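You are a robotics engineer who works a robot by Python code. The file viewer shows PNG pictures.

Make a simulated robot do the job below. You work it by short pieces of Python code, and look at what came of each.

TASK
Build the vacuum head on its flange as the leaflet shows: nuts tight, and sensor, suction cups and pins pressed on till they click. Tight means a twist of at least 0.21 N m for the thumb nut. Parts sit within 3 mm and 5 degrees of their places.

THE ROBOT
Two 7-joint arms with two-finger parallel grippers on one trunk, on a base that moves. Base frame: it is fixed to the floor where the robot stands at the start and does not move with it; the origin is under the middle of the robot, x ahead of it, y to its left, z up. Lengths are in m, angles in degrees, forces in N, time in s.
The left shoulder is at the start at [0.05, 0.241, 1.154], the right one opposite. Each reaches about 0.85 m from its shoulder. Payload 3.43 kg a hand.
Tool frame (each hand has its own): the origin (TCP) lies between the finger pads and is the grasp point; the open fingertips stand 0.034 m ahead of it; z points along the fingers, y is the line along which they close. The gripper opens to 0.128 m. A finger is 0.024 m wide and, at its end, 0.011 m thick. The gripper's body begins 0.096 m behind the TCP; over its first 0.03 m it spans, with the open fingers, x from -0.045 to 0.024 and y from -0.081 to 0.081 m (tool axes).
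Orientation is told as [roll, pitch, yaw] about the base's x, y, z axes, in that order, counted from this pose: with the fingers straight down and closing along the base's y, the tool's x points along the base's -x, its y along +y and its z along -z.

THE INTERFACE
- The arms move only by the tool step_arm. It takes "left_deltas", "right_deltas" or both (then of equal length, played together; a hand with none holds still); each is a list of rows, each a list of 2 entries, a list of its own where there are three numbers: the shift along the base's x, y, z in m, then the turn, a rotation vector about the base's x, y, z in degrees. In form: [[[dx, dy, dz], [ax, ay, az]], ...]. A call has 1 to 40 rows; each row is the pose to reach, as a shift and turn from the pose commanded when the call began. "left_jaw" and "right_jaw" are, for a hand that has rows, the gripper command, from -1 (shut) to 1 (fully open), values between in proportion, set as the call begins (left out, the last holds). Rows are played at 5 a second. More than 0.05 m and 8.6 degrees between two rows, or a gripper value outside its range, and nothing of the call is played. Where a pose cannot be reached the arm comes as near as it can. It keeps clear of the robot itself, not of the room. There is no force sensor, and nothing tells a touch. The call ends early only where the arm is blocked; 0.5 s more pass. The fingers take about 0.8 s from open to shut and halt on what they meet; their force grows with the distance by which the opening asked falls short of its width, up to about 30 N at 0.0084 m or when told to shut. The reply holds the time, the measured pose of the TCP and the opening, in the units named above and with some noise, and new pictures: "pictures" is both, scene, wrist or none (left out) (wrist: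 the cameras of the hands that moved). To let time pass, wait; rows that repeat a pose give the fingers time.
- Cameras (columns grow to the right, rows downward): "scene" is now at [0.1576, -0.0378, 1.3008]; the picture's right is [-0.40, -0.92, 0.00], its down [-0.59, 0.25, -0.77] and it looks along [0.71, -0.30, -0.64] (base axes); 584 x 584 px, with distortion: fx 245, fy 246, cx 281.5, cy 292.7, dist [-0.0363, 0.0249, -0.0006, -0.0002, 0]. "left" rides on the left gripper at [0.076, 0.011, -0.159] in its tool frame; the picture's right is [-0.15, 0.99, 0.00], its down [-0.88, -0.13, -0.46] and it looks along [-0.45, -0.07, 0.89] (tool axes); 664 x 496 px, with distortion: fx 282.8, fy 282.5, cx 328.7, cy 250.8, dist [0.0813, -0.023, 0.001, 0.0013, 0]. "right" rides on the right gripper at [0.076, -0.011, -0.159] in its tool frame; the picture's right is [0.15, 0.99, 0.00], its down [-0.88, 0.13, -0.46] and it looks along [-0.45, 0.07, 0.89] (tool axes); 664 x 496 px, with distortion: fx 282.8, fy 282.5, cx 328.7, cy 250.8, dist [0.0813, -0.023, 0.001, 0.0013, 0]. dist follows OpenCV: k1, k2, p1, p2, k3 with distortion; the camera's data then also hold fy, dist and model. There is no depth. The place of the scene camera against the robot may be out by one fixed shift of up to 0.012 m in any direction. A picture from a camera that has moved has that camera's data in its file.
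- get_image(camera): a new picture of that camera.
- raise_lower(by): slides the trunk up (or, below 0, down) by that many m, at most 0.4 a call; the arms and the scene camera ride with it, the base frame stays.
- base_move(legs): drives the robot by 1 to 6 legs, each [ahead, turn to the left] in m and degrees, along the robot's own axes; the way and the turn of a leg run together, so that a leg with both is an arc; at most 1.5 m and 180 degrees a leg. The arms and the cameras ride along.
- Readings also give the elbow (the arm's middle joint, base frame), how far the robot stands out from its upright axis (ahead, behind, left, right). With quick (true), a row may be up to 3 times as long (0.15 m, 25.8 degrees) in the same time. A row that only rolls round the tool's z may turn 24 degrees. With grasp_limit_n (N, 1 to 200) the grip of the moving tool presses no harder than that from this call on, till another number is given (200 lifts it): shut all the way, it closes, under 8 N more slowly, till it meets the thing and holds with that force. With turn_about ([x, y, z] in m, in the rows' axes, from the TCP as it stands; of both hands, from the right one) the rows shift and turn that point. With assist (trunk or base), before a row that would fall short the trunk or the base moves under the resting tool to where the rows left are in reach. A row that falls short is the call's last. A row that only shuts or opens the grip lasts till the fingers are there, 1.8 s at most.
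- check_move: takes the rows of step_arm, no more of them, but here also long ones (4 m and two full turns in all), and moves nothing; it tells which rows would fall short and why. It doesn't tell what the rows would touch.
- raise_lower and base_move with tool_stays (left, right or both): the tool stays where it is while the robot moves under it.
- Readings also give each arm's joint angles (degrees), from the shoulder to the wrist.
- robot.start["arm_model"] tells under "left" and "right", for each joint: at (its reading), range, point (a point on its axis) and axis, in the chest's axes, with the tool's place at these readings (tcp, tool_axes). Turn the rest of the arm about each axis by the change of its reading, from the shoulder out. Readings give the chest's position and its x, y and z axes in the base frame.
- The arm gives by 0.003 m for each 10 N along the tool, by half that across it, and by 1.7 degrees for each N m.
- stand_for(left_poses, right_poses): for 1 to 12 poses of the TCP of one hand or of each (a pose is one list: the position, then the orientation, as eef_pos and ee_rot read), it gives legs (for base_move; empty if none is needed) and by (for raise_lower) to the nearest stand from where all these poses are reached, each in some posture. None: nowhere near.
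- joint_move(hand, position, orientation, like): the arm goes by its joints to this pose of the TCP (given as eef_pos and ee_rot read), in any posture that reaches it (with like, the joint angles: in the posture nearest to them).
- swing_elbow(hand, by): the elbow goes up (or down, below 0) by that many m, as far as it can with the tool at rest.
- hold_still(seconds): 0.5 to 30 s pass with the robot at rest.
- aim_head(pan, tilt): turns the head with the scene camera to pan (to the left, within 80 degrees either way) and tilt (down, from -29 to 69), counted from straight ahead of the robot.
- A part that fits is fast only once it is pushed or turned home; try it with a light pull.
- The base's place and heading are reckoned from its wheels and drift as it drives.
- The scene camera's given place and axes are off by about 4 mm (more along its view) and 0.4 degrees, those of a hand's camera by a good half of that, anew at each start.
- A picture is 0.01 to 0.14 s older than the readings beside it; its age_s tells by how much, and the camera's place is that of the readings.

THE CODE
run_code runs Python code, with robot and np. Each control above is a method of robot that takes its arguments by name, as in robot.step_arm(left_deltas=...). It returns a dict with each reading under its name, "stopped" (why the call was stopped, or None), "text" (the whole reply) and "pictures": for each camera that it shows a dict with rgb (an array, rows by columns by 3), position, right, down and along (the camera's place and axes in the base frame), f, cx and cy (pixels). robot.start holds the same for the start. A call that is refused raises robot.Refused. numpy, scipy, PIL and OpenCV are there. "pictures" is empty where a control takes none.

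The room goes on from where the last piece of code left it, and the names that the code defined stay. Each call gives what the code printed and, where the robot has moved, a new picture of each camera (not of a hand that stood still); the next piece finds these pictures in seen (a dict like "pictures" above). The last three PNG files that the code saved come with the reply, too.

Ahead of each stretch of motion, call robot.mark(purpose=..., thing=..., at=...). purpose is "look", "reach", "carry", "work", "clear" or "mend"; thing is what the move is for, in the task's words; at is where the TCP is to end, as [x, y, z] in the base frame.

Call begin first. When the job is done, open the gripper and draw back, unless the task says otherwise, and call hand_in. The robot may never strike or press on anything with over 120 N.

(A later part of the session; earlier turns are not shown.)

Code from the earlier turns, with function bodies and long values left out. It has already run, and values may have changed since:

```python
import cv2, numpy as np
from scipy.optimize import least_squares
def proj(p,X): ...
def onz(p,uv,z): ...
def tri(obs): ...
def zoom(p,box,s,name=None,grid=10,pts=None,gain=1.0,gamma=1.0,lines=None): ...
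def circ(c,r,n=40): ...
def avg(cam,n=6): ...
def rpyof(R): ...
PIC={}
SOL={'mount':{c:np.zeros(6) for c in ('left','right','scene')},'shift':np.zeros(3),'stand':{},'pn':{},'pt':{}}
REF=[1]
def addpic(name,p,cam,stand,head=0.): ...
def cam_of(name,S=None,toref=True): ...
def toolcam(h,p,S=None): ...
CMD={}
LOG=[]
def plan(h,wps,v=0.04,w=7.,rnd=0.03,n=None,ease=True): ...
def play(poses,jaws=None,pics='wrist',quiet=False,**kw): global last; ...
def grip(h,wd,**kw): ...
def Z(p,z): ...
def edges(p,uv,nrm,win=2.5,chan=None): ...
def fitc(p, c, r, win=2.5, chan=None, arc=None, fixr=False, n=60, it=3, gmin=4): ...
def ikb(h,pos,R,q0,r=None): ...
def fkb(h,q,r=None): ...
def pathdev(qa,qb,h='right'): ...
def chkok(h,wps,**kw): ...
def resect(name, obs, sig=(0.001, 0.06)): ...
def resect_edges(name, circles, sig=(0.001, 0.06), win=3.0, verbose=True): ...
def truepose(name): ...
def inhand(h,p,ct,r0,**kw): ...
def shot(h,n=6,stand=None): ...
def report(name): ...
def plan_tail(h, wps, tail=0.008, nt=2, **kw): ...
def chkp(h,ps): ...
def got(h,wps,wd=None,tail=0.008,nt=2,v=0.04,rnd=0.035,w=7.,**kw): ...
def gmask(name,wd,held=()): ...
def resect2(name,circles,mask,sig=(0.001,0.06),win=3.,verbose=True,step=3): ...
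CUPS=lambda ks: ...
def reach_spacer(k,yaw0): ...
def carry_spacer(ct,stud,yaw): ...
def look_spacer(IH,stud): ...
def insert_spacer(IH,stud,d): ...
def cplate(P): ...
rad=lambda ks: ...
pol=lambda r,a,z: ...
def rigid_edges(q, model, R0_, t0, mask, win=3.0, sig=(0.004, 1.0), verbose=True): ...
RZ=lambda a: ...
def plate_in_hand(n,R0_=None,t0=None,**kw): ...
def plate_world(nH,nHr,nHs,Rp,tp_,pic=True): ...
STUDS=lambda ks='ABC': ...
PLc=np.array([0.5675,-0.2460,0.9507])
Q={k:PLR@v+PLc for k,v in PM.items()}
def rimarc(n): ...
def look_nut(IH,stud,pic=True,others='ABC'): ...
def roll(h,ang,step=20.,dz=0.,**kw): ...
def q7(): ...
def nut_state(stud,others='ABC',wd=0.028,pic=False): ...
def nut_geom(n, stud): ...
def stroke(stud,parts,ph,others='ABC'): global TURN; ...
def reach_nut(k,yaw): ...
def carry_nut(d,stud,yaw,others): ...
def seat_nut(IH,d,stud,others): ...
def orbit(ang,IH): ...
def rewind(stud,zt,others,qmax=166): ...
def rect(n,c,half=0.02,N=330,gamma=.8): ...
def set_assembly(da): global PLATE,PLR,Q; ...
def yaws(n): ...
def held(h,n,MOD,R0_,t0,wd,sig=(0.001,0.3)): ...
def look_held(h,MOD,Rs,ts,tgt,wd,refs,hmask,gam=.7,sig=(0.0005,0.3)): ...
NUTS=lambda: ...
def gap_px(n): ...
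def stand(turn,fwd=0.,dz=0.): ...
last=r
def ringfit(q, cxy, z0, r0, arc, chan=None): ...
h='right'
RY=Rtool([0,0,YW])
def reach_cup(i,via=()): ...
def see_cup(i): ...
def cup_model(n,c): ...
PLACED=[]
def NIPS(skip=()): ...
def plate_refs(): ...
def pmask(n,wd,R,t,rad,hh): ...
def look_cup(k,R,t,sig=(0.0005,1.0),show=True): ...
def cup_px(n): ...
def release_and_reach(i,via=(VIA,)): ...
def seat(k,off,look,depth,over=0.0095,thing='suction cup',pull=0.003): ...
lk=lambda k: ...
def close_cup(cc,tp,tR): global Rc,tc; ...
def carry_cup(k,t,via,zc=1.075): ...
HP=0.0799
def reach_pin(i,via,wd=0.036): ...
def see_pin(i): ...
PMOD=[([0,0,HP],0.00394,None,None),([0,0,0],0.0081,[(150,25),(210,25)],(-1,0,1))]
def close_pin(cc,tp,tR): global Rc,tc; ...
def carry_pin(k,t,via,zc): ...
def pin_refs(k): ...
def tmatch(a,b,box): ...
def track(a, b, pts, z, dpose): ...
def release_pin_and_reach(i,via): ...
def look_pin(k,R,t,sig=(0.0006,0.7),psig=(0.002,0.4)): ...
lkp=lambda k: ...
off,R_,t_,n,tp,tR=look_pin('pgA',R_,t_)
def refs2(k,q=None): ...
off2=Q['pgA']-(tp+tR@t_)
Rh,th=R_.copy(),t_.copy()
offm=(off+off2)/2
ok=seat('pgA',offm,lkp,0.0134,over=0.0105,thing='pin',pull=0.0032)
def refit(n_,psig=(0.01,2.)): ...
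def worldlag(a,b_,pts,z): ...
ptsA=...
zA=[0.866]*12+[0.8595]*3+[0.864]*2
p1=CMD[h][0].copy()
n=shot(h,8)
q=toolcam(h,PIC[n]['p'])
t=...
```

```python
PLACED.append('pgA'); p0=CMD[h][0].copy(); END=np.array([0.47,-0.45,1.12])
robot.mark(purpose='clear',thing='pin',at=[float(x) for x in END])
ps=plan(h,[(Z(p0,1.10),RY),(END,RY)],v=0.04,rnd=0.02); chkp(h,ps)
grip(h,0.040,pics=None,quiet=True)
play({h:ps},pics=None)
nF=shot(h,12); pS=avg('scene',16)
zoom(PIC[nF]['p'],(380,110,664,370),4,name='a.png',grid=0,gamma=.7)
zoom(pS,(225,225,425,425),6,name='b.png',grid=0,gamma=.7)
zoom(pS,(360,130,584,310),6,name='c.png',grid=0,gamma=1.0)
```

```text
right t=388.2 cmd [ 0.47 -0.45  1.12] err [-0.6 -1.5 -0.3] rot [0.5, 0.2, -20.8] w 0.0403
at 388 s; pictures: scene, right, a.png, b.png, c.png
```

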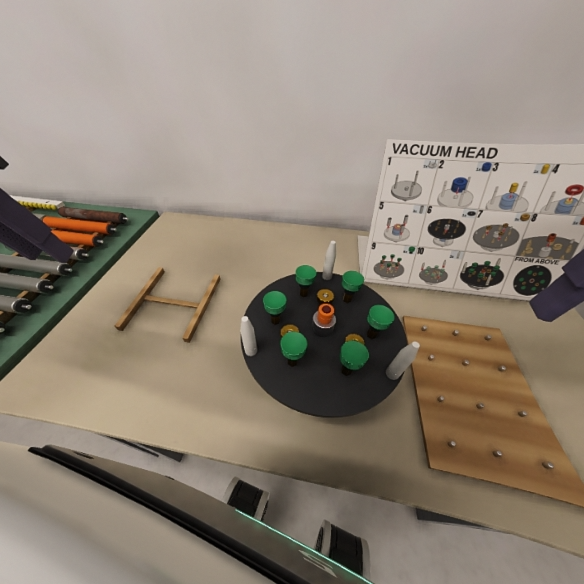

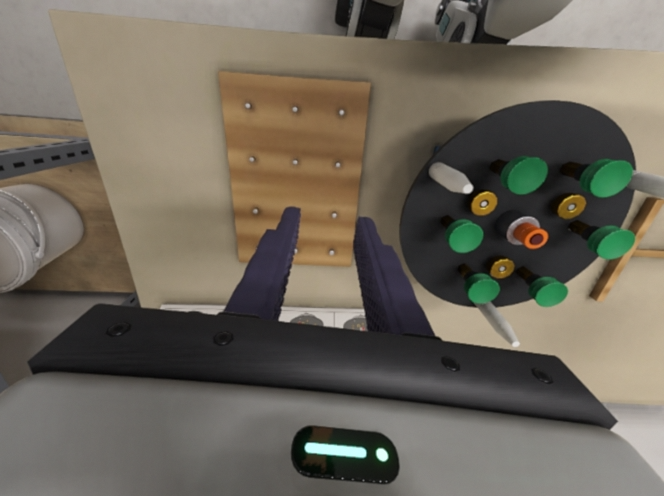

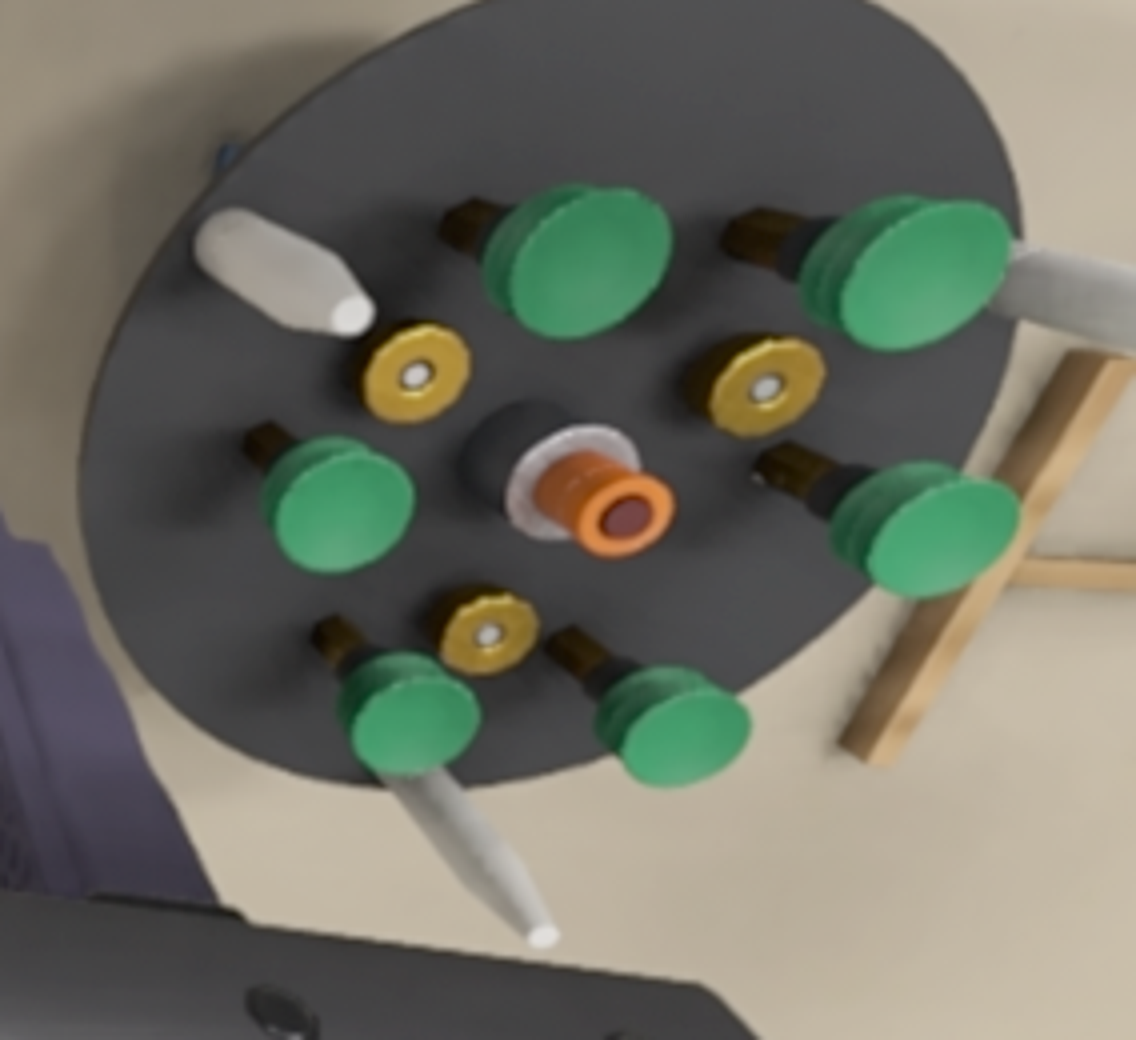

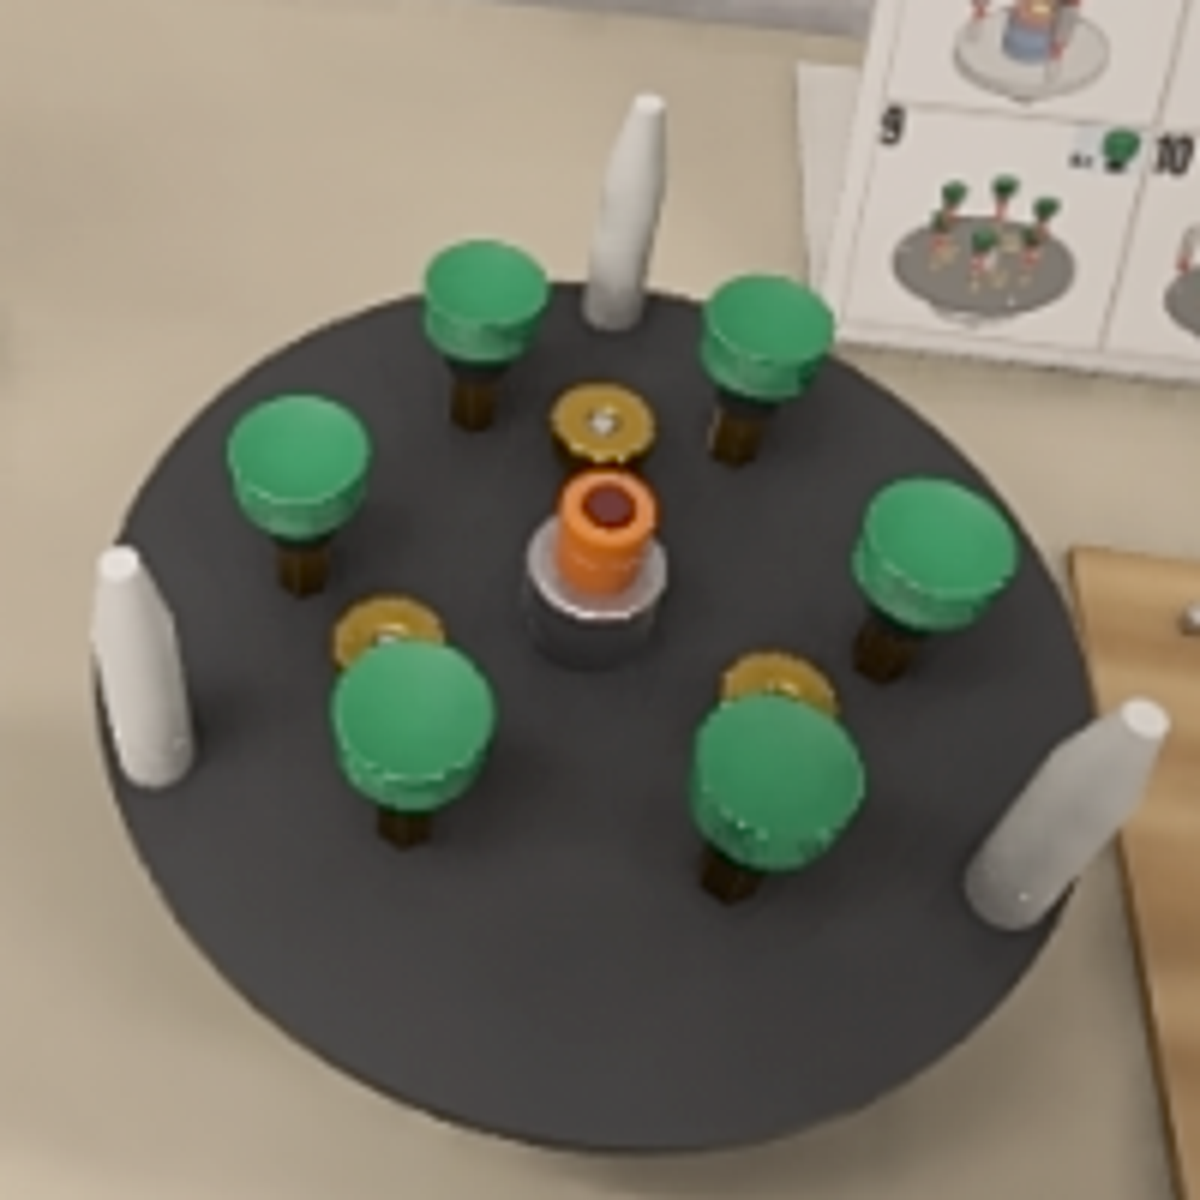

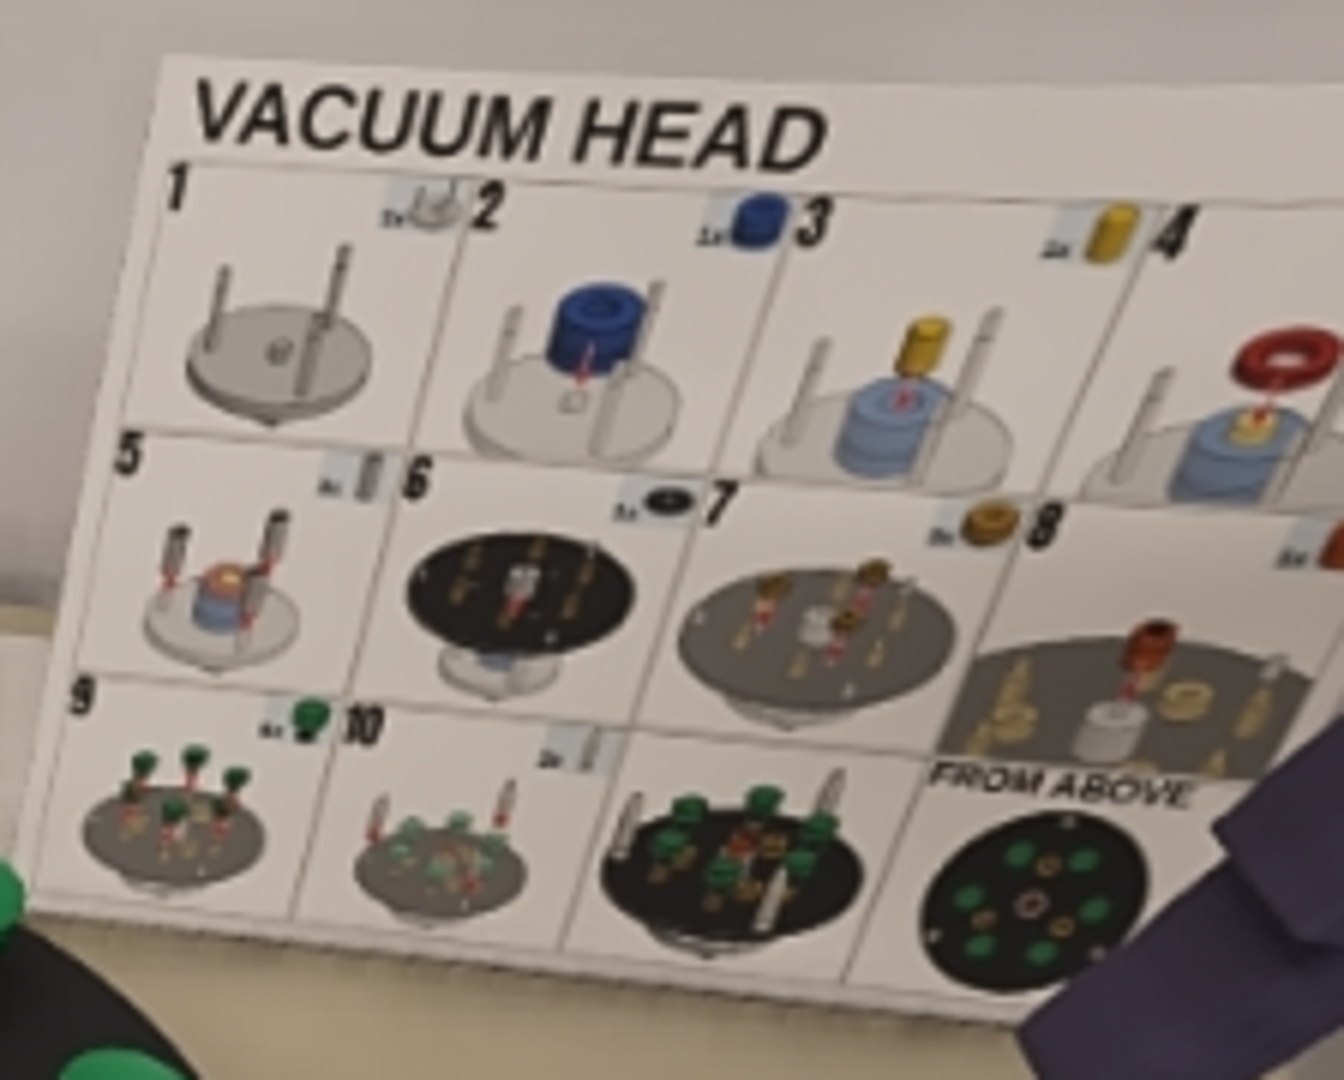

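```python
def obstmask(n_,M,skipc=False):
    q=cam_of(n_)
    for c,r,z1 in [(Z(Q[k],.9507),.010,1.034) for k in ('pgA','pgB','pgC')]+[(Z(Q[k],.9507),.018,1.006) for k in ('n30','n90','n150','n210','n270','n330')]:
        cv2.fillConvexPoly(M,cv2.convexHull(np.round(proj(q,np.r_[circ(c,r+.002,16),circ(Z(c,z1),r+.002,16)])).astype(np.int32)),1)
    return M
SOL['pn'][nF]=np.r_[-0.0015,0.001,-0.0008,np.radians([0.2,0,-0.8])]
rf=[(PLc,0.1302,(0,100),None)]+NUTS()+[(Q['hub'],0.0171,(180,80),None)]
M=obstmask(nF,gmask(nF,0.04)); resect2(nF,rf,M,sig=(0.004,0.6),win=4); resect2(nF,rf,M,sig=(0.004,0.6),win=2); report(nF)
hd=np.degrees(np.arctan2(last['chest axes'][0][1],last['chest axes'][0][0])); addpic('SF',pS,'scene',REF[0],hd)
M=obstmask('SF',np.zeros((584,584),np.uint8)); rfs=[(PLc,0.1302,(0,110),None),(PLc-[0,0,.0],0.1302,[(125,15),(-125,15)],None),(Q['hub'],0.0171,(180,80),None),NUTS()[2]]+[(Z(Q[j],1.005),0.0169,(0,90),(-1,1,0)) for j in ('n30','n90','n150','n210','n270','n330')]
resect2('SF',rfs,np.zeros((584,584),np.uint8),sig=(0.004,0.6),win=3); resect2('SF',rfs,np.zeros((584,584),np.uint8),sig=(0.004,0.6),win=1.5)
qF=cam_of(nF); qS=cam_of('SF')
for k in ('n30','n90','n150','n210','n270','n330'):
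    X,res=tri([(q,fitc(q,Z(Q[k],1.005),0.0168,win=2.5,arc=(0,100),chan=(-1,1,0))['uv']) for q in (qF,qS)]); print(k,((X-Z(Q[k],1.005))*1e3).round(1))
def blob(q,X):
    uv=proj(q,X[None])[0]; g=cv2.GaussianBlur(q['rgb'].astype(np.float32).sum(2),(0,0),1.0); u,v=np.round(uv).astype(int); w=g[v-6:v+7,u-6:u+7]; W_=np.maximum(w-(w.max()-40),0); yy,xx=np.mgrid[-6:7,-6:7]
    return np.array([u+(W_*xx).sum()/W_.sum(),v+(W_*yy).sum()/W_.sum()])
for k,qq in (('pgA',qF),('pgC',qF),('pgB',cam_of('R275'))):
    T=Z(Q[k],0.9507+HP); X,res=tri([(q,blob(q,T)) for q in (qq,qS)]); print(k,((X-T)*1e3).round(1),res)
T=Q['hub']+[0,0,.0225]; X,res=tri([(q,fitc(q,T,0.011,win=2.5,arc=(0,90))['uv']) for q in (qF,qS)]); print('sensor',((X-T)*1e3).round(1))
def nutang(n_,c):
    q=cam_of(n_); f=fitc(q,c,0.0139,win=2,arc=(0,120)); d=c-q['position']; t=np.arctan2(d[1],d[0])+np.radians(np.arange(-90,90,1.5)); e=np.c_[np.cos(t),np.sin(t),0*t]
    uv=proj(q,f['c']+f['r']*e); N=proj(q,f['c']+1.01*f['r']*e)-uv; N/=np.linalg.norm(N,axis=1)[:,None]; E,g=edges(q,uv,N,1.5,None)
    r=np.linalg.norm(onz(q,E,c[2])[:,:2]-f['c'][:2],axis=1); z=((r-r.mean())*np.exp(12j*t)).mean(); return round(np.degrees(np.angle(z))/12,1),round(abs(z)*2e3,2)
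for i,ns in ((0,['L226','R234','R240',nF]),(1,['L226','R234','R240','R250',nF]),(2,['R240','R250','R270','R272',nF])): print('nut',i,[(n_,nutang(n_,NUTS()[i][0])) for n_ in ns])
print(last['left_gripper_width'],last['right_gripper_width'])
```

```text
R279 pn [-5.89  1.39 -0.36] [ 0.023 -0.035 -0.905] n 113 med px 0.14
R279 pn [-5.88  1.39 -0.36] [ 0.023 -0.035 -0.903] n 113 med px 0.13
R279 true [ 0.4656 -0.4515  1.1205] [  0.49   0.16 -21.83] true-cmd [-4.4  -1.48  0.54]
SF pn [ 0.88  2.6  -0.09] [-0.183 -0.075 -0.959] n 179 med px 0.13
SF pn [ 0.88  2.6  -0.08] [-0.183 -0.075 -0.959] n 179 med px 0.13
n30 [-0.3 -0.1  0.4]
n90 [-0.2 -0.1  0.2]
n150 [-0.1 -0.1  0.2]
n210 [-0.1  0.1 -0. ]
n270 [-0.1  0.   0.2]
n330 [-0.1  0.2 -0.1]
pgA [-0.2 -0.7 -0.6] [[0.0, 0.1], [0.0, 0.1]]
pgC [ 1.5  0.4 -0.2] [[-0.1, -0.2], [-0.0, -0.1]]
pgB [0.1 0.3 0.1] [[-0.1, -0.4], [-0.0, -0.2]]
sensor [-0.1  0.1 -0.4]
nut 0 [('L226', (np.float64(-12.6), np.float64(0.18))), ('R234', (np.float64(14.9), np.float64(0.23))), ('R240', (np.float64(-13.7), np.float64(0.18))), ('R279', (np.float64(-13.4), np.float64(0.08)))]
nut 1 [('L226', (np.float64(5.4), np.float64(0.18))), ('R234', (np.float64(3.0), np.float64(0.08))), ('R240', (np.float64(4.7), np.float64(0.19))), ('R250', (np.float64(4.0), np.float64(0.19))), ('R279', (np.float64(6.5), np.float64(0.14)))]
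nut 2 [('R240', (np.float64(6.3), np.float64(0.12))), ('R250', (np.float64(8.8), np.float64(0.15))), ('R270', (np.float64(4.5), np.float64(0.27))), ('R272', (np.float64(5.4), np.float64(0.3))), ('R279', (np.float64(5.7), np.float64(0.2)))]
0.0377 0.0403
at 388 s; pictures: none, as the robot has not moved
```

Request:
hand_in()

```text
Handed in.
```

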